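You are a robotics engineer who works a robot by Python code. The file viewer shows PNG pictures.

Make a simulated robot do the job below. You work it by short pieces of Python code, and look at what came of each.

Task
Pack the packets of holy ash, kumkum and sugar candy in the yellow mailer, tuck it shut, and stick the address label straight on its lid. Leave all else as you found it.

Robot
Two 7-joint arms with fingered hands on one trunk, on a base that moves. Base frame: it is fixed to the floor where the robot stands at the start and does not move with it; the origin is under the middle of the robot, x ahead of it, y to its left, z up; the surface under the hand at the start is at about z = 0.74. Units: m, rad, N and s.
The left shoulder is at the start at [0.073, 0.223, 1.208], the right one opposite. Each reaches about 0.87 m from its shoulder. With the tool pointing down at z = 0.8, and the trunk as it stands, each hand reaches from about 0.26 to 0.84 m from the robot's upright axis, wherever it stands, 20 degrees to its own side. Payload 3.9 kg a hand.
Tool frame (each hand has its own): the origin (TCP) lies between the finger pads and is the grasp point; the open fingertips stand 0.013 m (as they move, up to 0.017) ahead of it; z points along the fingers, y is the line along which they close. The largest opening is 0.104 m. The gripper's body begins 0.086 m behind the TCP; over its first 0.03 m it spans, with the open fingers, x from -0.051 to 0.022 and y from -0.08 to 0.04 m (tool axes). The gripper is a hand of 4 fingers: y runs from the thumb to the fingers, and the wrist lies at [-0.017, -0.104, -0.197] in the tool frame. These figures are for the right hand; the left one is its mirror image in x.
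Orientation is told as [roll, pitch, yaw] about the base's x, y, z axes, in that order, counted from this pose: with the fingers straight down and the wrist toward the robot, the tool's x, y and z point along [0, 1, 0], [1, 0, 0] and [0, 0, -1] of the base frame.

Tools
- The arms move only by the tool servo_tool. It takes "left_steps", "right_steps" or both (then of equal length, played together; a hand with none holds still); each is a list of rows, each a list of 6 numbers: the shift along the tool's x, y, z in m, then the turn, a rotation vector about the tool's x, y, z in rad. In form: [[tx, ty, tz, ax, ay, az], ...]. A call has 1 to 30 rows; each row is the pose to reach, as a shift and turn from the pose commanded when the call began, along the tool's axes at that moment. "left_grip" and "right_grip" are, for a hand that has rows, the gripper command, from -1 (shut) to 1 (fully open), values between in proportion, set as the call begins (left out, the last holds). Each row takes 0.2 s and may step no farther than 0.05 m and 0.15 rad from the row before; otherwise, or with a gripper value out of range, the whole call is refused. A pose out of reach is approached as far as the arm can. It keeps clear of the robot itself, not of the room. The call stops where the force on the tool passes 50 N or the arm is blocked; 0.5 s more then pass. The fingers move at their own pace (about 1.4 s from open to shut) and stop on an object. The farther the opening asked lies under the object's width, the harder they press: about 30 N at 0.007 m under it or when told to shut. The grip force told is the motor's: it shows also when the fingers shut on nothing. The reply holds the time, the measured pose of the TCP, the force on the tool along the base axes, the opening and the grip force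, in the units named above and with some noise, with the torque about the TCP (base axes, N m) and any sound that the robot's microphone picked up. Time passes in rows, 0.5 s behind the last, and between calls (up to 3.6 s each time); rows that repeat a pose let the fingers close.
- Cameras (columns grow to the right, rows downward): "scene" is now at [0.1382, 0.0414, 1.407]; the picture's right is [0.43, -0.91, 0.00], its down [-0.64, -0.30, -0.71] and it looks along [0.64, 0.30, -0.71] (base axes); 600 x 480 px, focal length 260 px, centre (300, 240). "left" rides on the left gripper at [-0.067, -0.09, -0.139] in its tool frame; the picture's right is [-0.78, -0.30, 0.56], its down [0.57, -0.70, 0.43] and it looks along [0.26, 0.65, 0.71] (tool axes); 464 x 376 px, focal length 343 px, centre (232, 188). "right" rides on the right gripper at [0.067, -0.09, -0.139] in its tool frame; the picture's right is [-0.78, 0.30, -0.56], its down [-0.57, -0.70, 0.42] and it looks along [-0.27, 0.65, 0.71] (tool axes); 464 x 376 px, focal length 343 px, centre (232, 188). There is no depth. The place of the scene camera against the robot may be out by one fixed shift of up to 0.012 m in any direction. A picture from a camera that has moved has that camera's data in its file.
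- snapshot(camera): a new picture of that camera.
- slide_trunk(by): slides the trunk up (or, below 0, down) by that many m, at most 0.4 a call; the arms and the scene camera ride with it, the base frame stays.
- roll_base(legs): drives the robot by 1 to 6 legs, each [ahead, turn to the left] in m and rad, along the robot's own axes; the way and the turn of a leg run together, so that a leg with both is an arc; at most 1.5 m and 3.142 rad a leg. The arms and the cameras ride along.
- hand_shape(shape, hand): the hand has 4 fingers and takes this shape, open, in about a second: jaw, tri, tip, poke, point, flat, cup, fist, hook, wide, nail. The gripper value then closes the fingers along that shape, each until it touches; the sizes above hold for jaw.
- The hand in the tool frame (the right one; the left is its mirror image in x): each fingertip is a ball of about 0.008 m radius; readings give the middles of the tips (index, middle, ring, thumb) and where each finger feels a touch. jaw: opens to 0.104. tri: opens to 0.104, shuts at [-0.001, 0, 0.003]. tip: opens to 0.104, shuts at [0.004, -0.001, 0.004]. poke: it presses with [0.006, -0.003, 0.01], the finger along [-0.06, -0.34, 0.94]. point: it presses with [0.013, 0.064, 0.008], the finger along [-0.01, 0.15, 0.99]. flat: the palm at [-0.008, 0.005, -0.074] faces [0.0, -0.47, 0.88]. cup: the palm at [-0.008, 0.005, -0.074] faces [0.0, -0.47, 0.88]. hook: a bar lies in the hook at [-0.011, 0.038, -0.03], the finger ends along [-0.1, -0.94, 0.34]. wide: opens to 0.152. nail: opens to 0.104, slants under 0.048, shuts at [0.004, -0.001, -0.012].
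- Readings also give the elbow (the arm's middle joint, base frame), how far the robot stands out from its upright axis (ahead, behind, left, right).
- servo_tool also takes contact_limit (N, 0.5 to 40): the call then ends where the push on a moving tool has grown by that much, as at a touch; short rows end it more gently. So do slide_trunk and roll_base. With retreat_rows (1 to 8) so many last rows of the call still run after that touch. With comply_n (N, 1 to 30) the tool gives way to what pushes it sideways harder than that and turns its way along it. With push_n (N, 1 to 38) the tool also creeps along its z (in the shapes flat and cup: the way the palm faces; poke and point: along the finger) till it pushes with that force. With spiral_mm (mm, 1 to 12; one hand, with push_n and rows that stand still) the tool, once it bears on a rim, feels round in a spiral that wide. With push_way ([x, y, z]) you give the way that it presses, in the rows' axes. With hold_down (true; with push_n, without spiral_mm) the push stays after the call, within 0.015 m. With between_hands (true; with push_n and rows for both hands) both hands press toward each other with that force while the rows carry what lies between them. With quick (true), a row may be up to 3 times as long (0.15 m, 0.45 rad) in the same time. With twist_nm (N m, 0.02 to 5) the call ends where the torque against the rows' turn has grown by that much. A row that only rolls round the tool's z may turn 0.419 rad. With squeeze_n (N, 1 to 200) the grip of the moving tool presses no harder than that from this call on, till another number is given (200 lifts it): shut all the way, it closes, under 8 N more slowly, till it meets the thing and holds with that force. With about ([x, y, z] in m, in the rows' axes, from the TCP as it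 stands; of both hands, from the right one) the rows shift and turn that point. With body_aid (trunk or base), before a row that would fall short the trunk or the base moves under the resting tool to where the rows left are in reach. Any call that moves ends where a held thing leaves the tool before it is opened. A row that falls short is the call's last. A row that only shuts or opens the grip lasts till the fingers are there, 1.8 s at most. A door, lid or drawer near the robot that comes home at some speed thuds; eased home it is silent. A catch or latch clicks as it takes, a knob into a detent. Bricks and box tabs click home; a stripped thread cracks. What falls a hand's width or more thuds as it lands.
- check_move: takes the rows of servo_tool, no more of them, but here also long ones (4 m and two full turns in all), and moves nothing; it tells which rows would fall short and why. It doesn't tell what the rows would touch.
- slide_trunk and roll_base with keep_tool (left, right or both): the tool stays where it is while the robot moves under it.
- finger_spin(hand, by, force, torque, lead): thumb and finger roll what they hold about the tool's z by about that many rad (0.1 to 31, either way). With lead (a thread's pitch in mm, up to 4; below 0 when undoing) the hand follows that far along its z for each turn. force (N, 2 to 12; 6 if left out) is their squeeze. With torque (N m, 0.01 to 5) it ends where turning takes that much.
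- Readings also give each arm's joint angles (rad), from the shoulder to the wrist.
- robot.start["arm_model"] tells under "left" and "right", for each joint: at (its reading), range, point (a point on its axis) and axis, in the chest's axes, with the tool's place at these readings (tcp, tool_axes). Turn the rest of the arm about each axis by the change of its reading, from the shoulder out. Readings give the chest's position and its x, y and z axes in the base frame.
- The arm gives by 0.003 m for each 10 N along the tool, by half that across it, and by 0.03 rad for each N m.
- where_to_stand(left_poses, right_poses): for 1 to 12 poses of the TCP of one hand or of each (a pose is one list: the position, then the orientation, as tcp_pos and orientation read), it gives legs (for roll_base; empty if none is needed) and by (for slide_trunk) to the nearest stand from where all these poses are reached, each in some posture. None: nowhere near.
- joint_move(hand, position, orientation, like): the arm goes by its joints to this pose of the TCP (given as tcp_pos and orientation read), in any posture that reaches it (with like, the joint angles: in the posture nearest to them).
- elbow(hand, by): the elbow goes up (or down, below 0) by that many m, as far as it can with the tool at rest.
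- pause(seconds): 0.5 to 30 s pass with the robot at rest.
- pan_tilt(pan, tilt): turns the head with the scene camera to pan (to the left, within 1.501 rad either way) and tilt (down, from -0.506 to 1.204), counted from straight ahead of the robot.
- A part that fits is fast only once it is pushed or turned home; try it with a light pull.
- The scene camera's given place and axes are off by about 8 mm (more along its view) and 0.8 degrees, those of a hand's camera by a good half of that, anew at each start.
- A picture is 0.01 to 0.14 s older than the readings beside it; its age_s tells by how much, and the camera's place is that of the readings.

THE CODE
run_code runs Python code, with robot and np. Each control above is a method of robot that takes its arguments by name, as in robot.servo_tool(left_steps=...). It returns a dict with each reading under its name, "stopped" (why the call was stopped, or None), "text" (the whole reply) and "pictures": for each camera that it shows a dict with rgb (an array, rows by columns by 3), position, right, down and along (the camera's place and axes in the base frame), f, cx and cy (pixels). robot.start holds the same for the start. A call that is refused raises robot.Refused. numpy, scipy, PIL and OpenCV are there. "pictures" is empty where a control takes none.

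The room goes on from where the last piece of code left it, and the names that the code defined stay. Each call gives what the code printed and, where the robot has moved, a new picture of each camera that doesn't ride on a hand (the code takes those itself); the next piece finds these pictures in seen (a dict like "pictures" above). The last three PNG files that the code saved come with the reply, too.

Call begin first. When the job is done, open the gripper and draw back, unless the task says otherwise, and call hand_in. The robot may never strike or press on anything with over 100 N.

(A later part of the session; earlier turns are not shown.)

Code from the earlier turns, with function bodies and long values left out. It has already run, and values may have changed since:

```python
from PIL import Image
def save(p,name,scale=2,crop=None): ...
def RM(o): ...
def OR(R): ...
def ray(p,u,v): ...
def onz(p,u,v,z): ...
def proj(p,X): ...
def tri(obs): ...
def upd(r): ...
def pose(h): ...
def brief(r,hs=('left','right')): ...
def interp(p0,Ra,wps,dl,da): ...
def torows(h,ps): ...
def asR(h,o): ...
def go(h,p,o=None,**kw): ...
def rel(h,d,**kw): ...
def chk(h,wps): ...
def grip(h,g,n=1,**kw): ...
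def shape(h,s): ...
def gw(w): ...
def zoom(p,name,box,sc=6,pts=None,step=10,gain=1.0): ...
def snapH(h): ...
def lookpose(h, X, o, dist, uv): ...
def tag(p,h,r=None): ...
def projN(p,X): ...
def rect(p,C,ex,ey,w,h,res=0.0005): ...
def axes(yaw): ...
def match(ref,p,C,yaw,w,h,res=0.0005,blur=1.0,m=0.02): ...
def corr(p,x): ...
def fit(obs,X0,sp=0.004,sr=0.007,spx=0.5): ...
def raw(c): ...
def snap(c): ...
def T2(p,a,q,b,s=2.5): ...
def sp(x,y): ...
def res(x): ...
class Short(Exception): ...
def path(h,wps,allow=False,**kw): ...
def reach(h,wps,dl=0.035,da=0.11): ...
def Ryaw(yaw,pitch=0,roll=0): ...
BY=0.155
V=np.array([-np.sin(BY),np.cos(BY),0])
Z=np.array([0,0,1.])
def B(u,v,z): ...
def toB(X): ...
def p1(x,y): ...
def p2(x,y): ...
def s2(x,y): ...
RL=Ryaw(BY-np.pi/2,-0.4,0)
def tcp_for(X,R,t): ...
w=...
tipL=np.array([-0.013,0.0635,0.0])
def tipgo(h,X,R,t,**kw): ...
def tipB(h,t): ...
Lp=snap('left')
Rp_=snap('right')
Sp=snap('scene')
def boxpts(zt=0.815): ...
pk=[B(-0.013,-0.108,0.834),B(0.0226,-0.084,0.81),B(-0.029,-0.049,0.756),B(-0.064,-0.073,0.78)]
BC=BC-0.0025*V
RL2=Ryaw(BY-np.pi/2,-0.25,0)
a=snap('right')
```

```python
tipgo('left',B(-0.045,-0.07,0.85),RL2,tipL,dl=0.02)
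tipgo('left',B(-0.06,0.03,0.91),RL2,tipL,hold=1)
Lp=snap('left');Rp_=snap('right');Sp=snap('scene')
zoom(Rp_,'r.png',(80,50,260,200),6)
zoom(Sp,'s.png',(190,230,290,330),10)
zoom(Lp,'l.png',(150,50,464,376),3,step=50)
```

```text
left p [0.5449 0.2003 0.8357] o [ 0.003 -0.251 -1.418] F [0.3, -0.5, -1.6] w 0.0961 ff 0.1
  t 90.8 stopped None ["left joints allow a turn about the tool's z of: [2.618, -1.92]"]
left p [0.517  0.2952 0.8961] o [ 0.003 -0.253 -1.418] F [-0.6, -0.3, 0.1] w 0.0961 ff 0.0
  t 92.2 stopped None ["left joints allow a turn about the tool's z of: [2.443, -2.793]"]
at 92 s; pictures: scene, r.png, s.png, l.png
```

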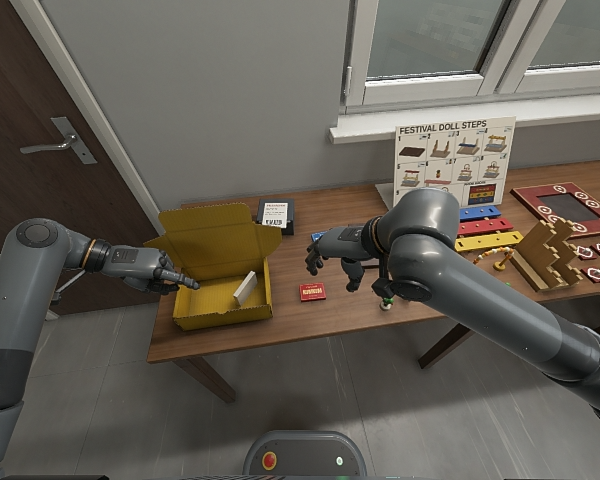

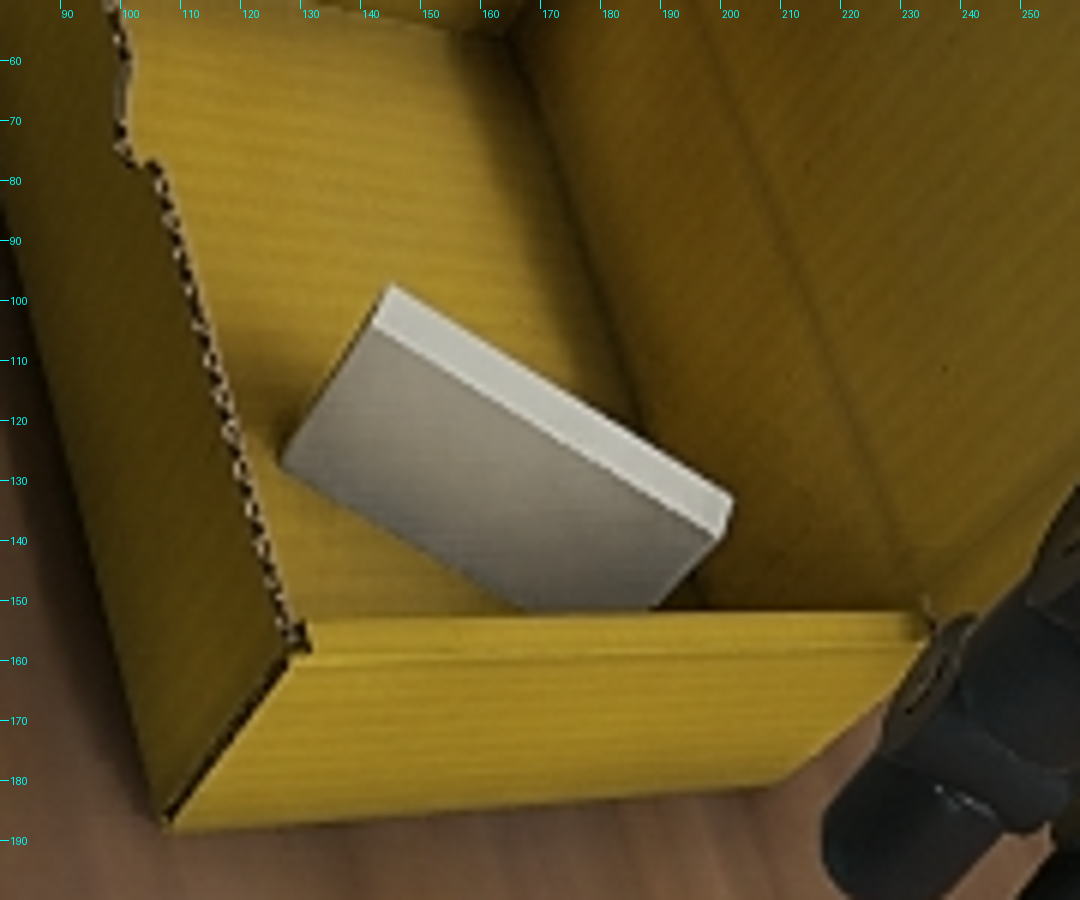

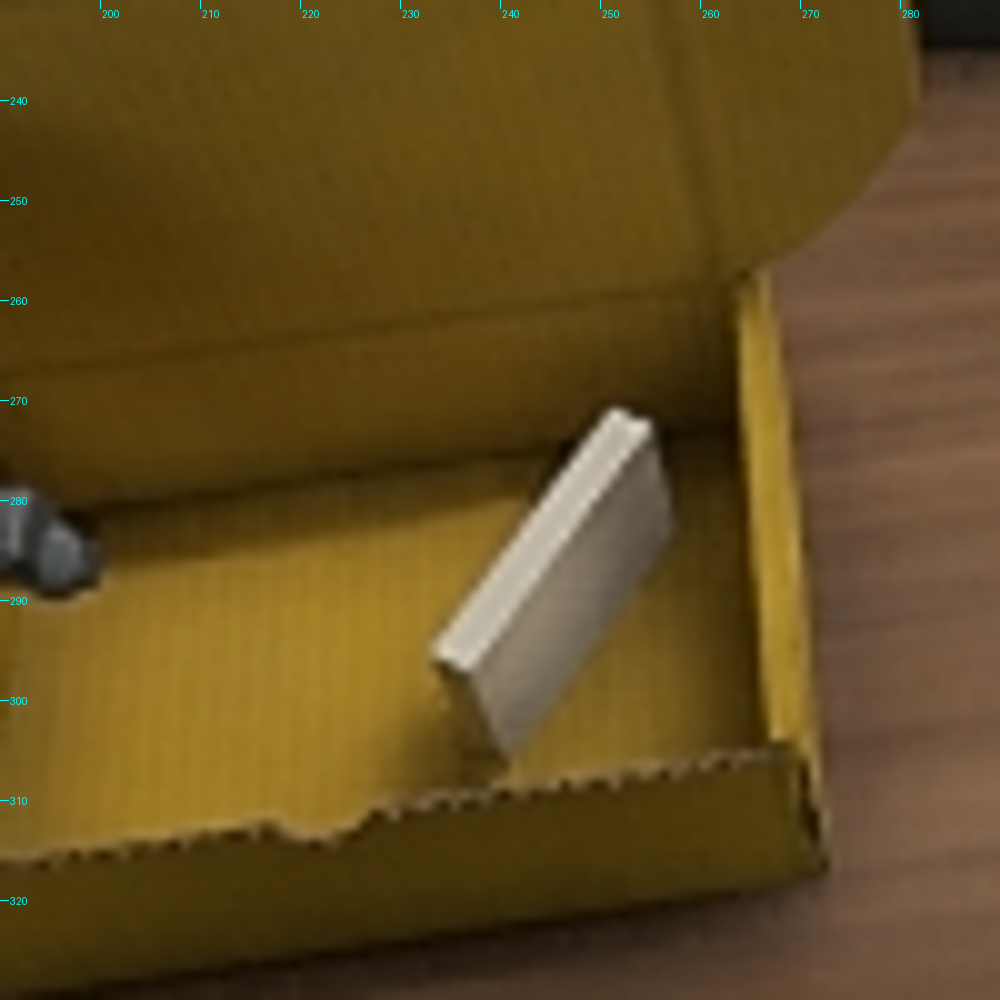

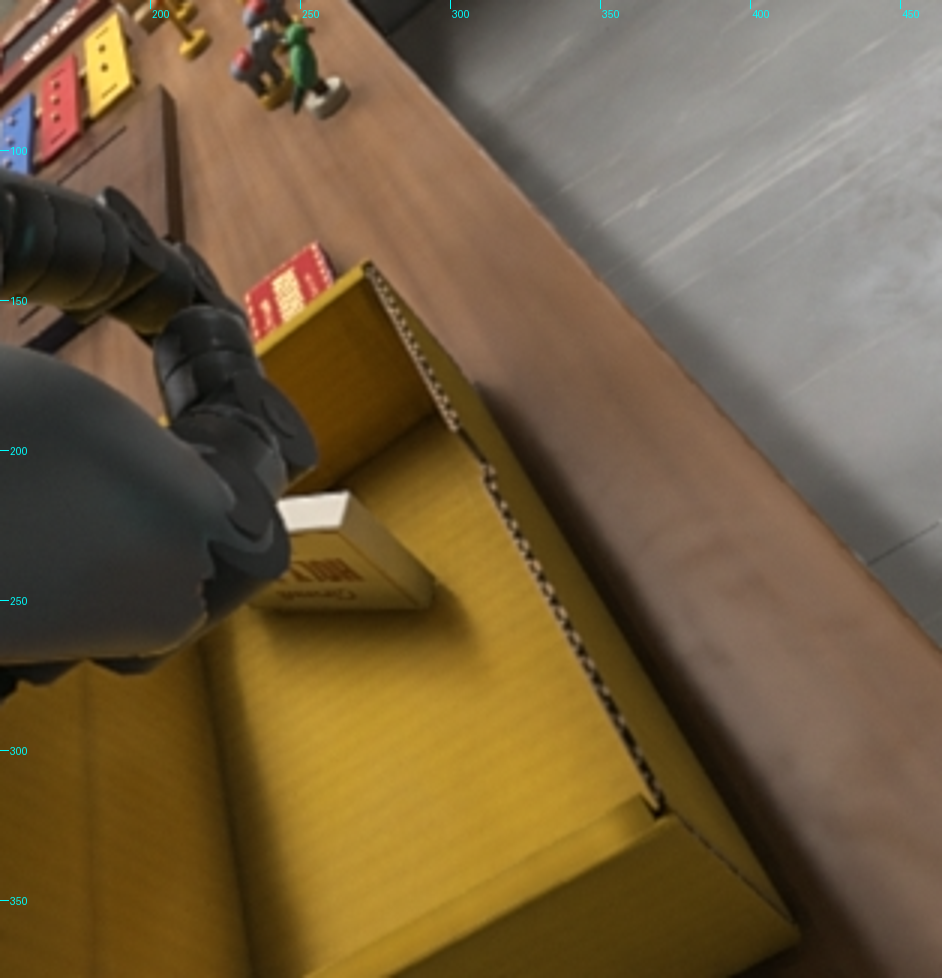

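```python
def r_(x,y): return (Rp_,80+x/6,50+y/6)
def s_p(x,y): return (Sp,190+x/10,230+y/10)
Q={}
for n,o in [('near lab',[r_(392,283),s_p(430,655)]),('near back',[r_(372,324),s_p(467,673)]),('far lab',[r_(736,499),s_p(616,405)]),('far back',[r_(718,541),s_p(653,421)]),('near bot',[r_(279,464),s_p(506,763)])]:
    X,e=tri(o);Q[n]=X;print(n,X,toB(X),e)
Pc=(Q['near lab']+Q['near back']+Q['far lab']+Q['far back'])/4
d=(Q['far lab']+Q['far back']-Q['near lab']-Q['near back']); yawp=np.arctan2(d[1],d[0])+np.pi/2
print(toB(Pc),yawp)
go('left',(0.42,0.40,0.95),Ryaw(-0.9,-0.1))
Rq=Ryaw(yawp)
Pq=Pc-0.005*Rq[:,0]*-1
w=[((0.53,0.03,0.89),Rq),((Pq[0],Pq[1],0.85),Rq)]
if reach('right',w): path('right',w,grip=gw(0.045),hold=1)
save(snap('right'),'r.png',2);save(snap('left'),'l.png',2)
```

```text
near lab [0.5546 0.187  0.7959] [-0.0257 -0.0229  0.7959] [array([-0.7,  0.1]), array([-0. , -0.3])]
near back [0.5501 0.1768 0.794 ] [-0.0316 -0.0322  0.794 ] [array([-0.5,  0.1]), array([-0. , -0.2])]
far lab [0.631  0.148  0.7977] [ 0.0438 -0.0732  0.7977] [array([ 0.4, -0. ]), array([-0. ,  0.2])]
far back [0.6259 0.1372 0.7961] [ 0.0371 -0.083   0.7961] [array([ 0.9, -0. ]), array([-0.1,  0.4])]
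near bot [0.5495 0.1759 0.7431] [-0.0324 -0.033   0.7431] [array([0., 0.]), array([-0.,  0.])]
[ 0.0059 -0.0528  0.7959] 1.0941197648301244
left p [0.4198 0.4021 0.9474] o [ 0.005 -0.097 -0.902] F [-0.5, -0.2, 0.1] w 0.0961 ff 0.0
  t 93.7 stopped None ["left joints allow a turn about the tool's z of: [2.793, -0.524]"]
right every row is in reach
right p [0.587  0.1645 0.8501] o [-0.001  0.001  1.092] F [-0.1, -0.5, -0.5] w 0.0447 ff 0.1
  t 96.2 stopped None ["right joints allow a turn about the tool's z of: [1.222, -1.396]"]
at 96 s; pictures: scene, r.png, l.png
```

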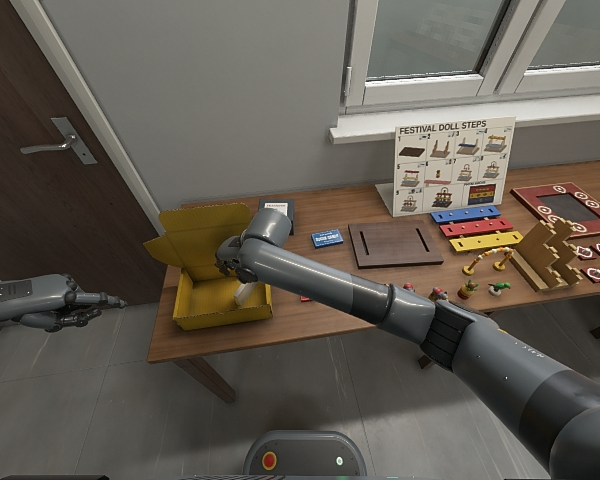

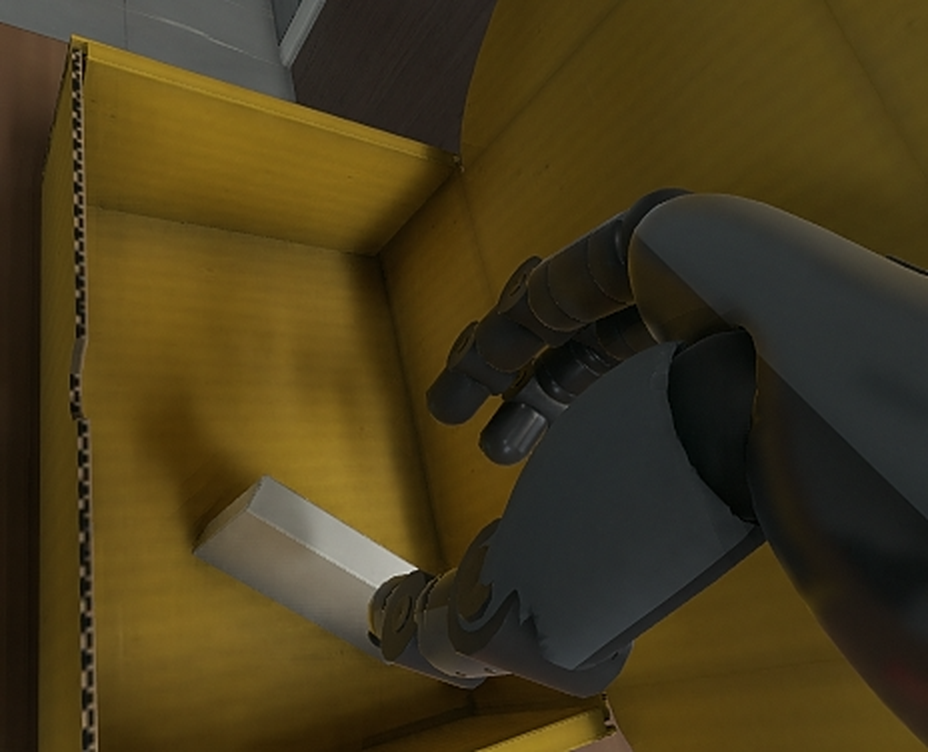

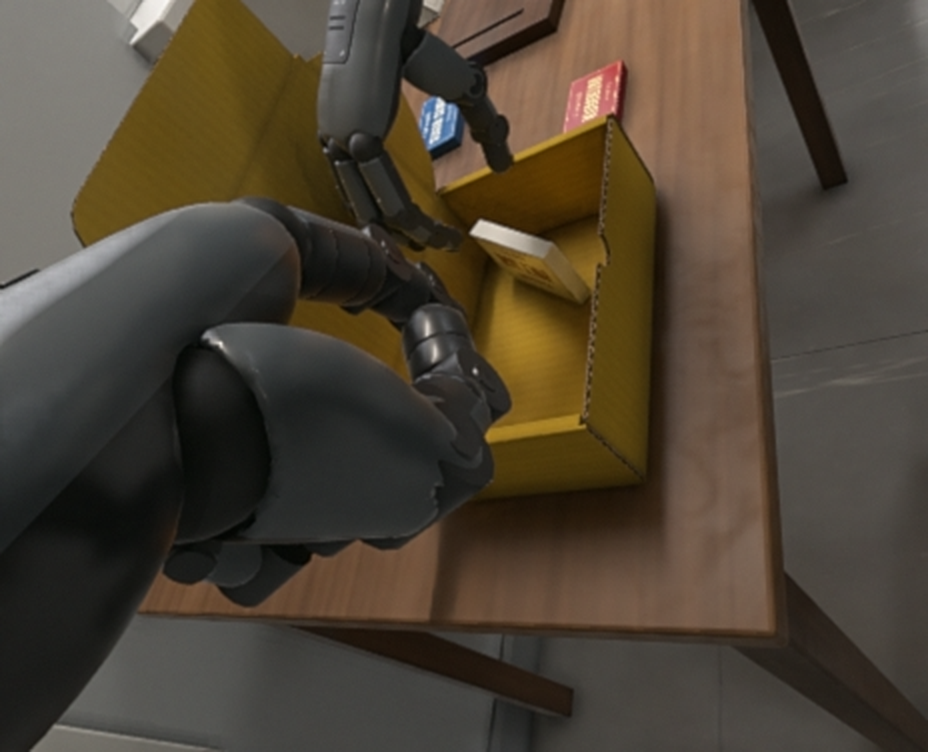

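```python
go('right',(Pq[0],Pq[1],0.784),Rq,dl=0.012,contact_limit=3)
r=grip('right',-1,6,squeeze_n=8)
rel('right',(0,0,0.008))
bot=np.array([0,0,0.041])
Rq2=Ryaw(BY+np.pi/2)
go('right',B(0.003,0.03,0.792),Rq2,dl=0.02,da=0.08)
Rq3=Ryaw(BY+np.pi/2,-0.55)
tipgo('right',B(0.003,0.062,0.754),Rq3,bot,dl=0.015,da=0.08)
r=tipgo('right',B(0.003,0.062,0.746),Rq3,bot,dl=0.003,contact_limit=2)
save(snap('right'),'r.png',2);save(snap('left'),'l.png',2)
```

```text
right p [0.5855 0.1643 0.7836] o [-0.001  0.001  1.092] F [0.1, -0.2, 0.2] w 0.0447 ff 0.0
  t 99.2 stopped None ["right joints allow a turn about the tool's z of: [0.873, -1.222]"]
right p [0.5858 0.1645 0.7839] o [-0.003 -0.001  1.092] F [-0.2, 0.2, 1.0] w 0.0064 ff 7.9
  t 101.8 stopped None ["right joints allow a turn about the tool's z of: [0.873, -1.222]", 'right_touch: [[0.0081, 0.0039, 0.0045], [-0.0108, 0.0014, 0.0052], [-0.0293, -0.0001, 0.0008], [-0.0003, -0.0097, 0.0032]]']
right p [0.5853 0.1651 0.7909] o [-0.001 -0.001  1.092] F [0.0, 0.1, -0.3] w 0.0064 ff 8.2
  t 102.3 stopped None ["right joints allow a turn about the tool's z of: [1.047, -1.222]", 'right_touch: [[0.008, 0.0045, 0.0044], [-0.0107, 0.0024, 0.0036], [-0.0282, -0.0002, 0.0008], [0.0006, -0.0105, 0.0026]]']
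right p [0.5742 0.2435 0.7922] o [0.002 0.    1.733] F [-0.1, 1.1, 0.7] w 0.0064 ff 8.1
  t 104.4 stopped None ["right joints allow a turn about the tool's z of: [1.396, -0.175]", 'right_touch: [[0.0077, 0.0041, 0.0043], [-0.0111, 0.0009, 0.0044], [-0.0296, -0.0002, 0.001], [-0.0005, -0.0097, 0.0032]]']
right p [0.5737 0.2519 0.7885] o [ 0.001 -0.553  1.722] F [-0.4, -0.2, 0.5] w 0.0065 ff 7.9
  t 106.3 stopped None ["right joints allow a turn about the tool's z of: [0.349, -0.175]", 'right_touch: [[0.0082, 0.004, 0.0042], [-0.0115, 0.0022, 0.0042], [-0.0291, -0.0007, 0.0011], [-0.0004, -0.0099, 0.003]]']
right p [0.5736 0.2545 0.7809] o [-0.003 -0.553  1.725] F [-0.9, -0.3, 2.4] w 0.0065 ff 8.0
  t 107.2 stopped None ["right joints allow a turn about the tool's z of: [0.349, -0.175]", 'right_touch: [[0.0079, 0.0043, 0.0049], [-0.0105, 0.0023, 0.0041], [-0.0289, 0.0003, 0.0008], [-0.0004, -0.0098, 0.0028]]']
at 107 s; pictures: scene, r.png, l.png
```

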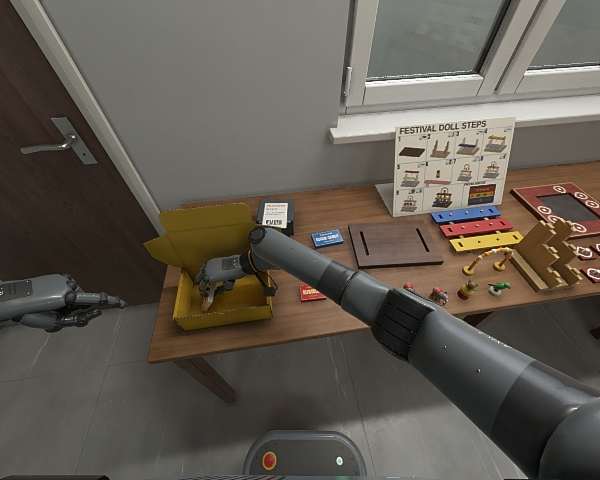

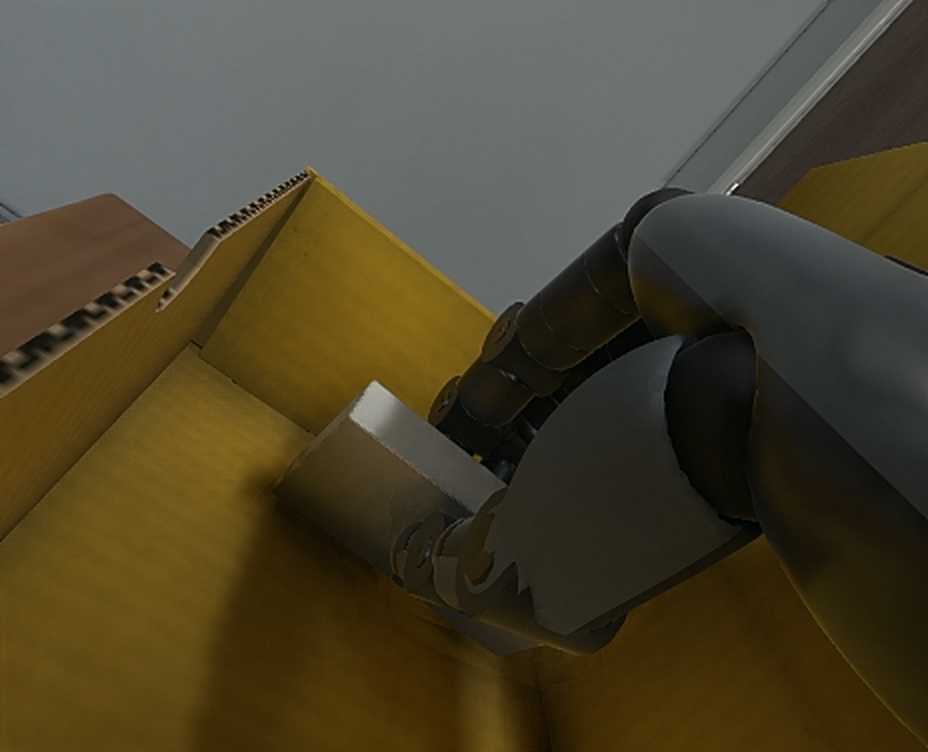

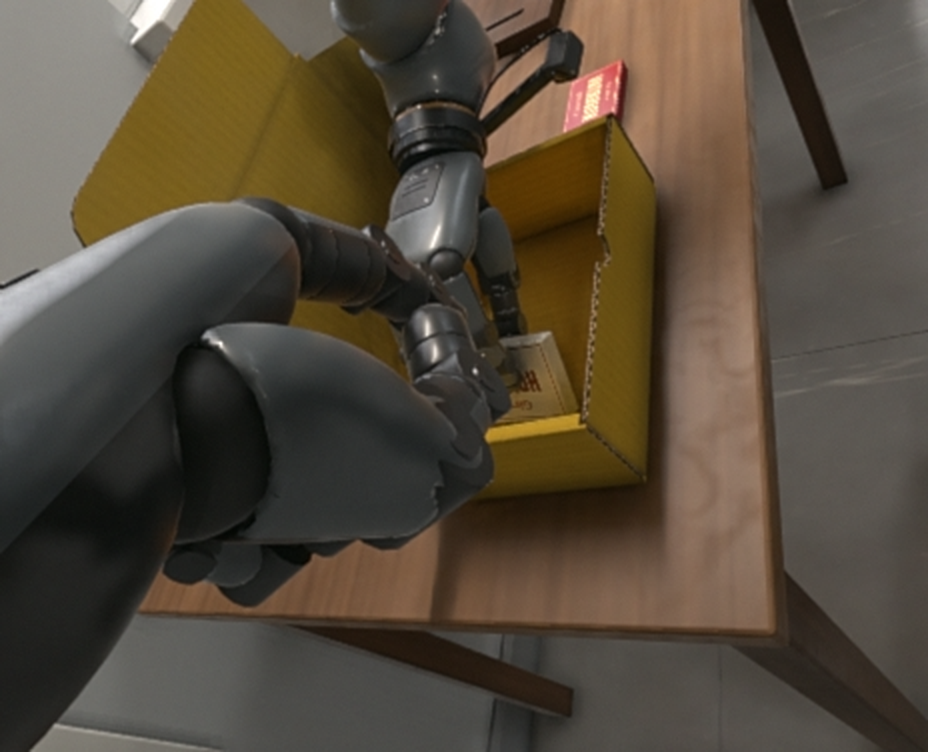

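```python
grip('right',gw(0.045),3)
rel('right',-0.022*V+0.002*Z,dl=0.005)
rel('right',-0.01*V+0.07*Z,dl=0.02)
go('right',(0.53,0.0,0.9),Ryaw(0.9))
save(snap('right'),'r.png',2);LA=snap('left');save(LA,'l.png',2)
```

```text
right p [0.5741 0.2551 0.7807] o [-0.001 -0.552  1.724] F [0.5, 0.3, 0.7] w 0.0461 ff 0.1
  t 109.2 stopped None ["right joints allow a turn about the tool's z of: [0.349, -0.175]"]
right p [0.5764 0.2328 0.7824] o [-0.001 -0.552  1.725] F [-0.1, -0.1, 0.0] w 0.0458 ff 0.0
  t 110.7 stopped None ["right joints allow a turn about the tool's z of: [0.349, -0.349]"]
right p [0.5783 0.2234 0.8531] o [-0.003 -0.55   1.723] F [-0.6, -0.1, 0.1] w 0.0451 ff 0.0
  t 112.0 stopped None ["right joints allow a turn about the tool's z of: [0.349, -0.873]"]
right p [ 0.5313 -0.0004  0.9007] o [-0.003 -0.008  0.899] F [1.3, 0.7, 0.3] w 0.0451 ff 0.0
  t 114.3 stopped None ["right joints allow a turn about the tool's z of: [1.222, -3.665]"]
at 114 s; pictures: scene, r.png, l.png
```

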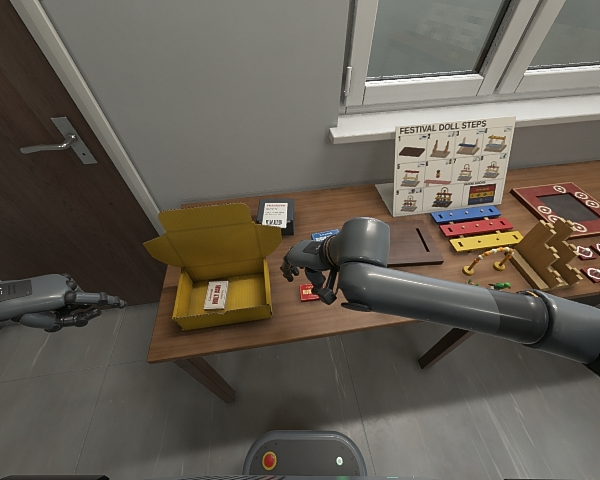

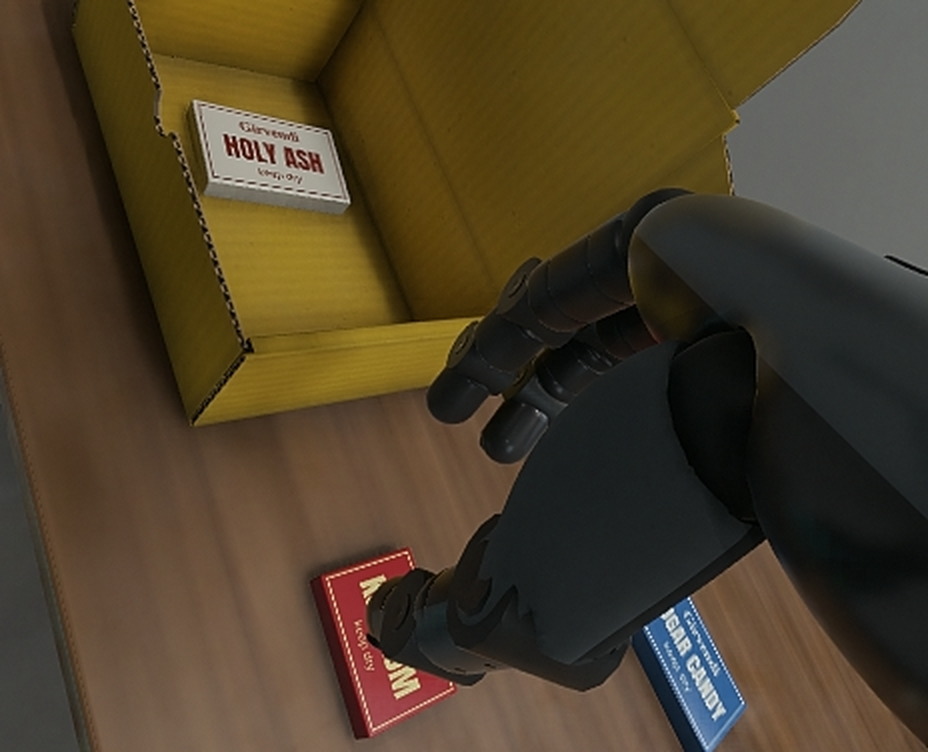

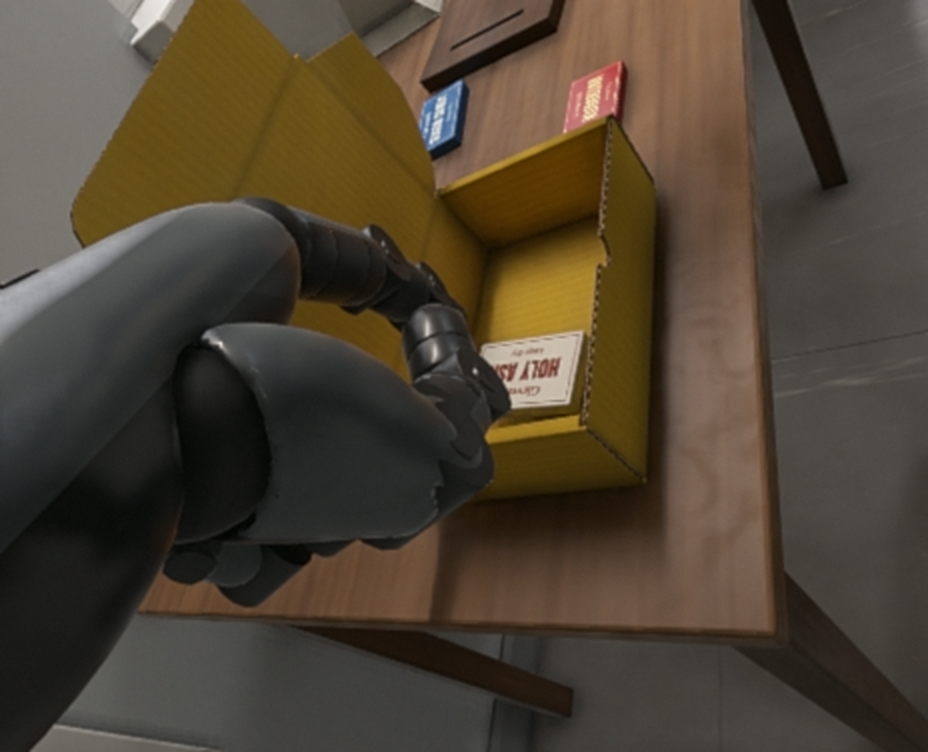

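```python
p=snap('right')
for u in [(193,100),(331,129),(350,200),(208,178)]: print(toB(onz(p,u[0]/2,u[1]/2,0.755)))
for u in [(409,548),(323,574),(371,737)]: print(onz(p,u[0]/2,u[1]/2,0.754))
Rk=Ryaw(0.143)
Pk=np.array([0.590,-0.025,0])+0.006*Rk[:,0]
go('right',Pk+0.80*Z,Rk,grip=gw(0.075),hold=1)
r=go('right',Pk+0.75*Z,Rk,dl=0.005,contact_limit=3)
save(snap('right'),'r.png',2)
```

```text
[-0.0299  0.0633  0.755 ]
[0.0558 0.057  0.755 ]
[0.049  0.0026 0.755 ]
[-0.0362  0.0106  0.755 ]
[0.6117 0.013  0.754 ]
[0.5646 0.0076 0.754 ]
[ 0.573 -0.061  0.754]
right p [ 0.5876 -0.0187  0.7984] o [-0.005  0.009  0.146] F [-0.1, -0.3, -0.3] w 0.0778 ff 0.0
  t 116.2 stopped None ["right joints allow a turn about the tool's z of: [1.222, -4.189]"]
right p [ 0.589 -0.021  0.752] o [ 0.002 -0.004  0.147] F [-0.2, -0.2, 0.4] w 0.0779 ff 0.0
  t 119.0 stopped stopped in row 10 (right hand): the force on the tool changed by as much as was asked; the commanded pose now lies on the row's line, as far along as the tool got ["right joints allow a turn about the tool's z of: [1.571, -1.222]", "stopped in row 10 (right hand): the force on the tool changed by as much as was asked; the commanded pose now lies on the row's line, as far along as the tool got", 'right_touch: [-, [-0.012, 0.045, 0.0131], -, -]']
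at 119 s; pictures: scene, r.png
```

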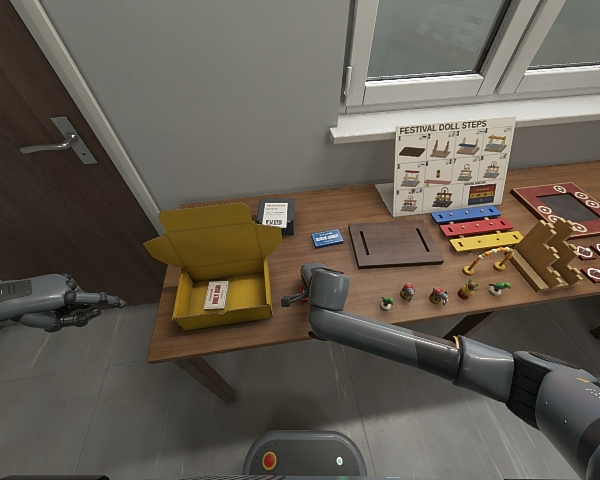

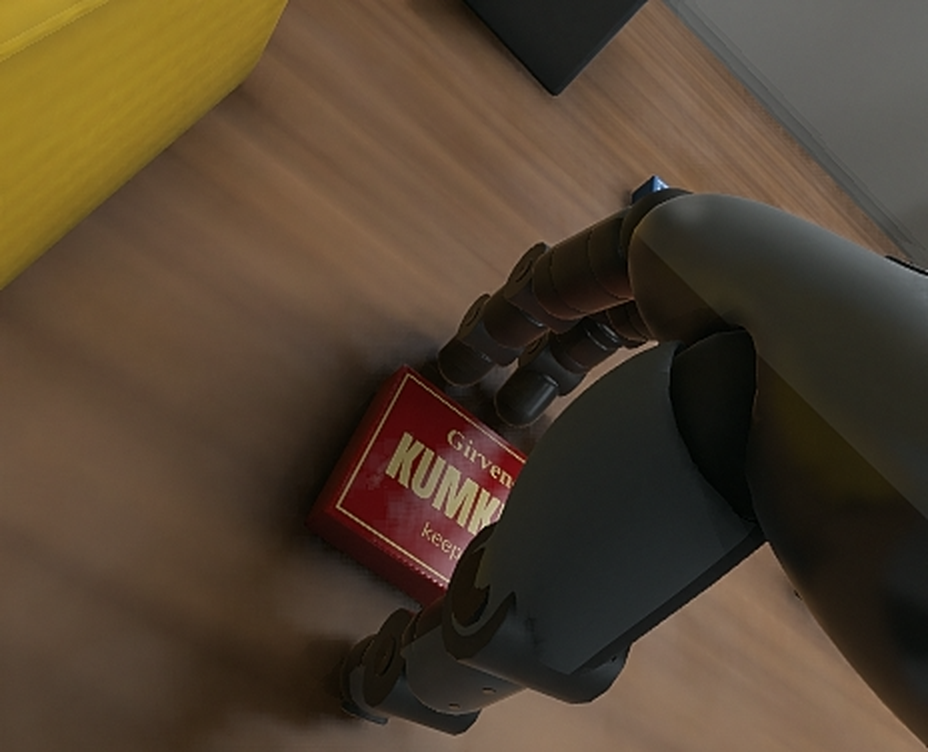

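```python
rel('right',(0,0,0.0007))
grip('right',-1,5,squeeze_n=8)
a=snap('right')
rel('right',(0,0,0.02),dl=0.007)
r=upd(robot.pause(seconds=4));brief(r,('right',))
b=snap('right')
Image.fromarray(np.hstack([a['rgb'][140:376,120:360],b['rgb'][140:376,120:360]])).resize((1440,708)).save('r.png')
```

```text
right p [ 0.5891 -0.019   0.7546] o [ 0.002 -0.002  0.147] F [0.2, -0.2, 0.5] w 0.0777 ff 0.0
  t 119.3 stopped None ["right joints allow a turn about the tool's z of: [1.571, -1.222]"]
right p [ 0.5892 -0.0189  0.7548] o [ 0.002 -0.002  0.147] F [0.6, -0.2, 0.5] w 0.0422 ff 7.6
  t 122.0 stopped None ["right joints allow a turn about the tool's z of: [1.571, -1.222]", 'right_touch: [[0.0092, 0.0201, 0.0044], [-0.011, 0.0203, 0.0042], [-0.0309, 0.0186, 0.0013], [0.0, -0.0298, 0.0033]]']
right p [ 0.5906 -0.0194  0.7742] o [ 0.002 -0.004  0.147] F [0.3, -0.7, -0.1] w 0.042 ff 8.0
  t 123.1 stopped None ["right joints allow a turn about the tool's z of: [1.396, -4.014]", 'right_touch: [[0.0091, 0.02, 0.0037], [-0.011, 0.02, 0.0039], [-0.0312, 0.0193, 0.0008], [0.0002, -0.0311, 0.0031]]']
right p [ 0.5905 -0.0197  0.7738] o [ 0.002 -0.002  0.147] F [0.9, 0.1, 0.3] w 0.0418 ff 7.7
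  t 127.1 stopped None ['right_touch: [[0.0084, 0.0198, 0.0038], [-0.0104, 0.0192, 0.0034], [-0.031, 0.0184, 0.0008], [-0.0006, -0.0298, 0.0036]]']
at 127 s; pictures: scene, r.png
```

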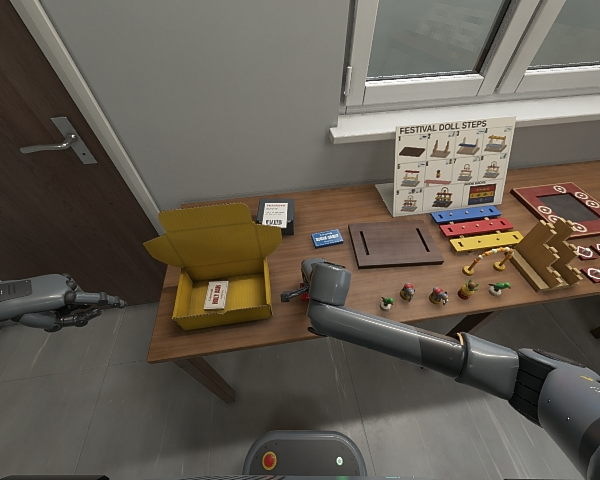

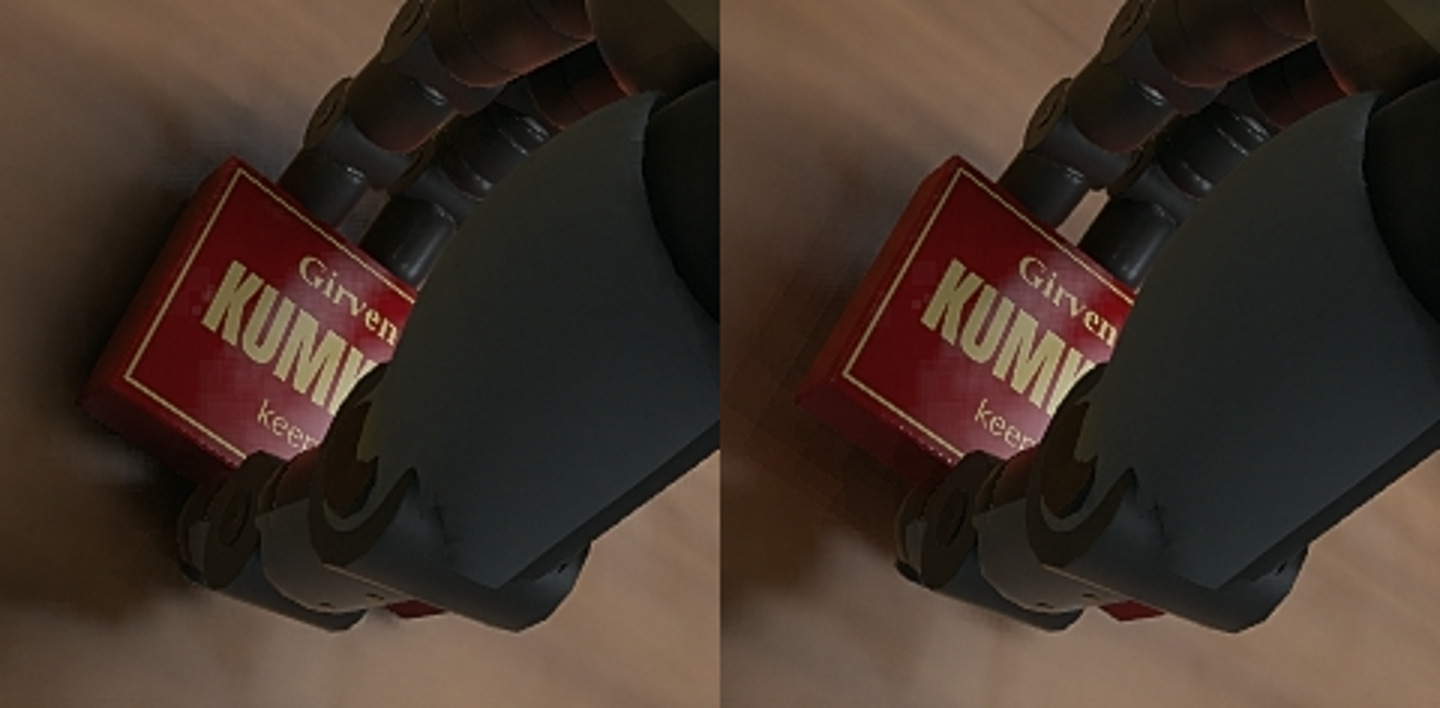

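```python
path('right',[((0.57,-0.04,0.785),Ryaw(1.0)),((0.565,-0.02,0.84),Rq2),(B(0.003,-0.045,0.84),Rq2)],dl=0.025,da=0.09)
r=go('right',B(0.003,-0.045,0.755),Rq2,dl=0.006,contact_limit=2.5)
save(snap('right'),'r.png',2);save(snap('left'),'l.png',2)
```

```text
right p [0.5867 0.1698 0.8383] o [0.002 0.003 1.724] F [0.7, 0.1, -0.5] w 0.0424 ff 7.9
  t 133.0 stopped None ["right joints allow a turn about the tool's z of: [2.443, -0.698]", 'right_touch: [[0.0086, 0.0198, 0.0037], [-0.0106, 0.0192, 0.0038], [-0.0312, 0.0182, -0.0003], [0.0012, -0.0307, 0.0028]]']
right p [0.5847 0.1701 0.7559] o [0.002 0.003 1.722] F [-0.4, -0.5, -0.4] w 0.0424 ff 8.1
  t 136.9 stopped None ["right joints allow a turn about the tool's z of: [0.175, -0.524]", 'right_touch: [[0.0095, 0.0205, 0.0038], [-0.0111, 0.0192, 0.0029], [-0.0313, 0.017, 0.0002], [-0.0003, -0.0302, 0.0033]]']
at 137 s; pictures: scene, r.png, l.png
```

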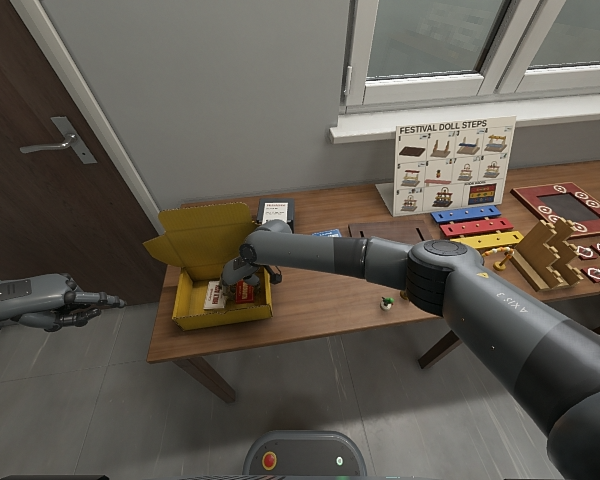

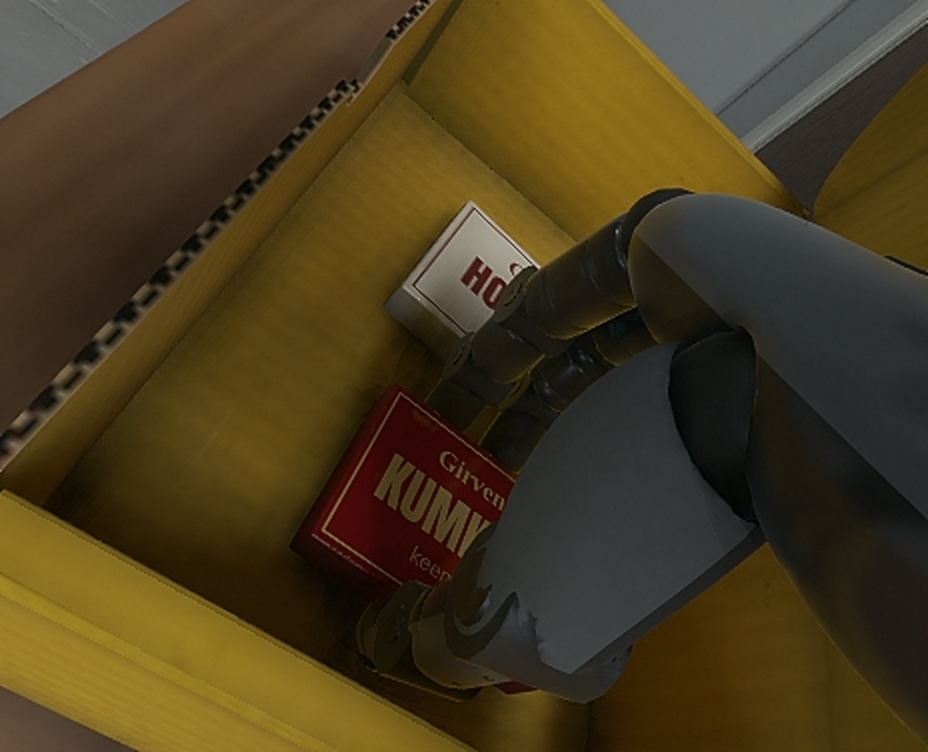

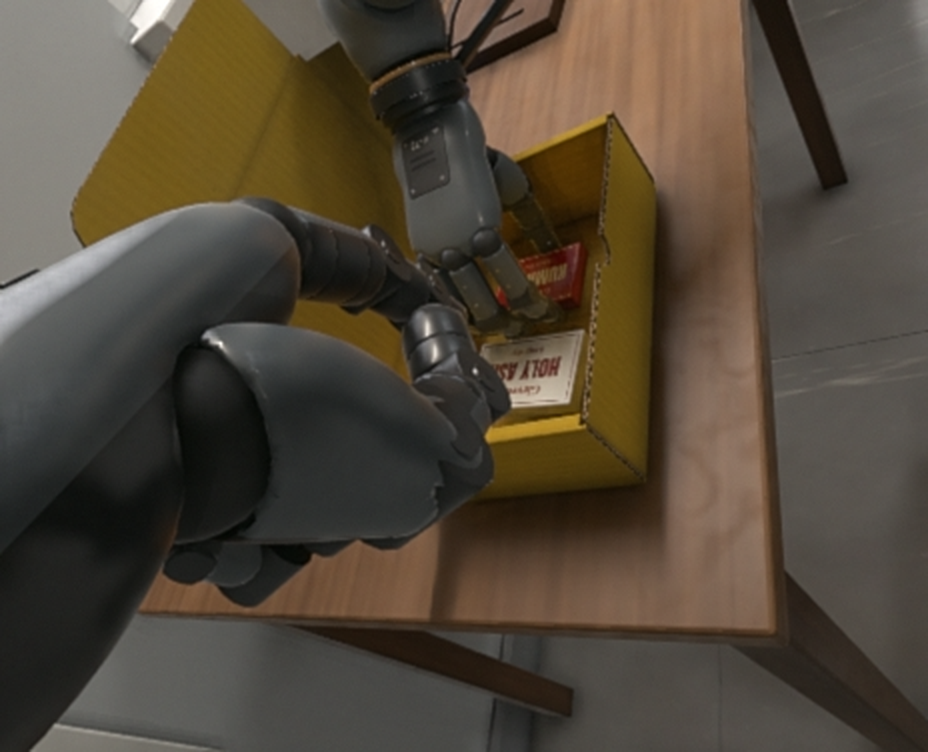

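```python
rel('right',(0,0,-0.001))
grip('right',gw(0.060),3)
rel('right',0.09*Z,dl=0.02)
Rs=Ryaw(0.166)
Ps=np.array([0.7965,-0.075,0])+0.005*Rs[:,0]
w=[((0.57,-0.02,0.86),Ryaw(1.5)),((0.62,-0.08,0.86),Ryaw(0.5)),(Ps+0.80*Z,Rs)]
if reach('right',w+[(Ps+0.75*Z,Rs)]):
    path('right',w,grip=gw(0.075),hold=1)
    p=snap('right');save(p,'r.png',2)
save(snap('left'),'l.png',2)
```

```text
right p [0.5847 0.1703 0.7558] o [0.002 0.002 1.722] F [0.4, 0.0, 1.9] w 0.0423 ff 8.4
  t 137.3 stopped None ["right joints allow a turn about the tool's z of: [0.175, -0.524]", 'right_touch: [[0.0104, 0.0205, 0.0046], [-0.0111, 0.0192, 0.003], [-0.0305, 0.0189, -0.0005], [0.0001, -0.0295, 0.0038]]']
right p [0.5847 0.1703 0.7555] o [0.002 0.002 1.724] F [0.2, 0.0, 1.2] w 0.0565 ff 0.1
  t 139.2 stopped None ["right joints allow a turn about the tool's z of: [0.175, -0.524]", 'right_touch: [-, [-0.0118, 0.0348, 0.0128], -, [0.0041, -0.0396, 0.013]]']
right p [0.5848 0.1693 0.8441] o [0.002 0.003 1.722] F [-0.4, 0.4, 0.3] w 0.0618 ff 0.0
  t 140.6 stopped None ["right joints allow a turn about the tool's z of: [2.443, -0.873]"]
right every row is in reach
right p [ 0.795  -0.0693  0.8032] o [ 0.003 -0.001  0.174] F [-0.8, -0.2, 0.7] w 0.0761 ff 0.1
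  t 145.7 stopped None ["right joints allow a turn about the tool's z of: [1.222, -0.524]"]
at 146 s; pictures: scene, r.png, l.png
```

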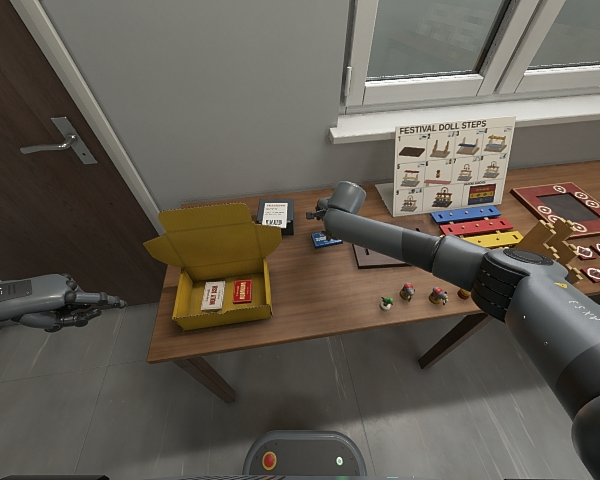

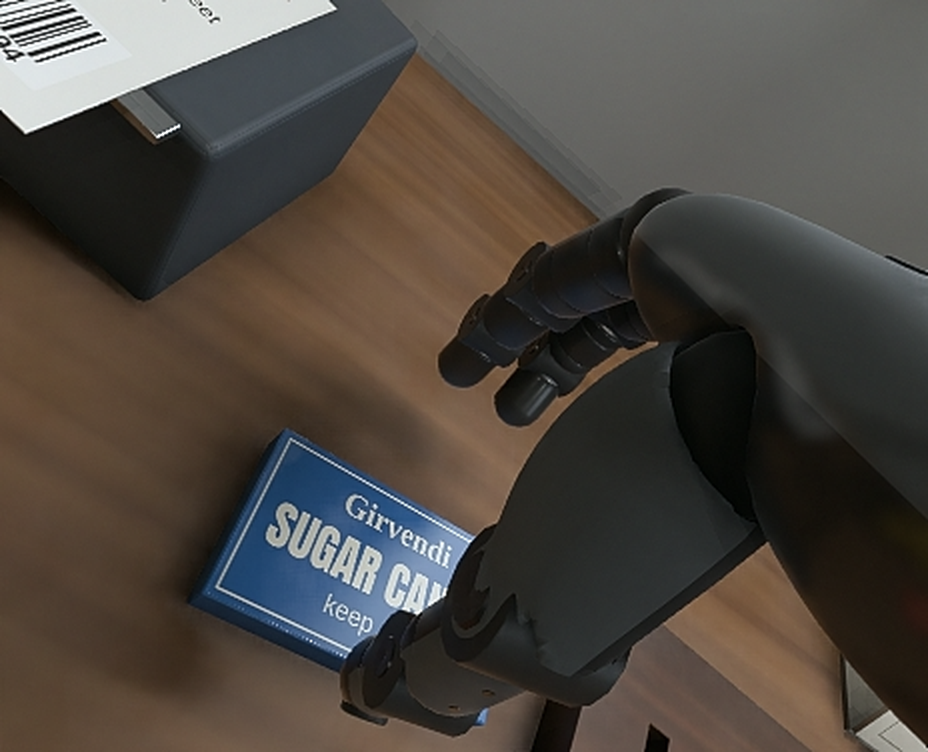

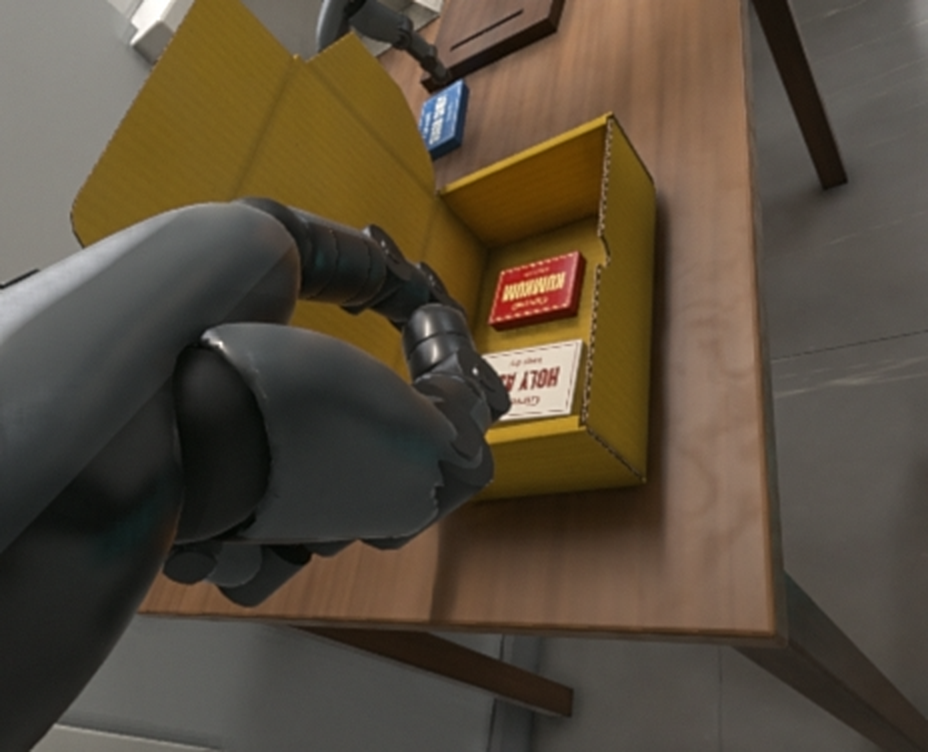

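```python
DS=p
a=onz(p,287/2,429/2,0.755);b=onz(p,204/2,594/2,0.755);print(a,b,np.linalg.norm(a-b))
r=go('right',Ps+0.75*Z,Rs,dl=0.005,contact_limit=3)
go('right',Ps+0.7542*Z,Rs)
grip('right',-1,5,squeeze_n=8)
rel('right',(0,0,0.03),dl=0.008,hold=3)
save(snap('right'),'r.png',2)
```

```text
[ 0.8058 -0.0265  0.755 ] [ 0.7533 -0.0401  0.755 ] 0.05426030314148623
right p [ 0.798  -0.0698  0.7531] o [ 0.002 -0.003  0.164] F [1.1, -0.4, 0.7] w 0.0761 ff 0.0
  t 148.6 stopped stopped in row 11 (right hand): the force on the tool changed by as much as was asked; the commanded pose now lies on the row's line, as far along as the tool got ["right joints allow a turn about the tool's z of: [0.873, -0.349]", "stopped in row 11 (right hand): the force on the tool changed by as much as was asked; the commanded pose now lies on the row's line, as far along as the tool got", 'right_touch: [-, [-0.0138, 0.0455, 0.0131], -, -]']
right p [ 0.795  -0.0708  0.753 ] o [ 0.002 -0.002  0.164] F [0.7, 0.1, -0.1] w 0.0762 ff 0.0
  t 149.0 stopped None ["right joints allow a turn about the tool's z of: [0.873, -0.349]"]
right p [ 0.7952 -0.0707  0.7533] o [ 0.002 -0.002  0.164] F [-0.8, 0.1, -0.2] w 0.0491 ff 8.0
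  t 151.1 stopped None ["right joints allow a turn about the tool's z of: [0.873, -0.349]", 'right_touch: [[0.0092, 0.0232, 0.0043], [-0.0124, 0.0231, 0.0044], [-0.0333, 0.0251, -0.0005], [-0.0006, -0.0314, 0.0036]]']
right p [ 0.795  -0.0694  0.7834] o [ 0.002 -0.002  0.164] F [1.1, 0.5, -0.1] w 0.0484 ff 7.7
  t 152.6 stopped None ["right joints allow a turn about the tool's z of: [1.047, -0.524]", 'right_touch: [[0.0089, 0.0232, 0.0034], [-0.0121, 0.024, 0.0038], [-0.033, 0.0247, -0.0006], [-0.0001, -0.0318, 0.003]]']
at 153 s; pictures: scene, r.png
```

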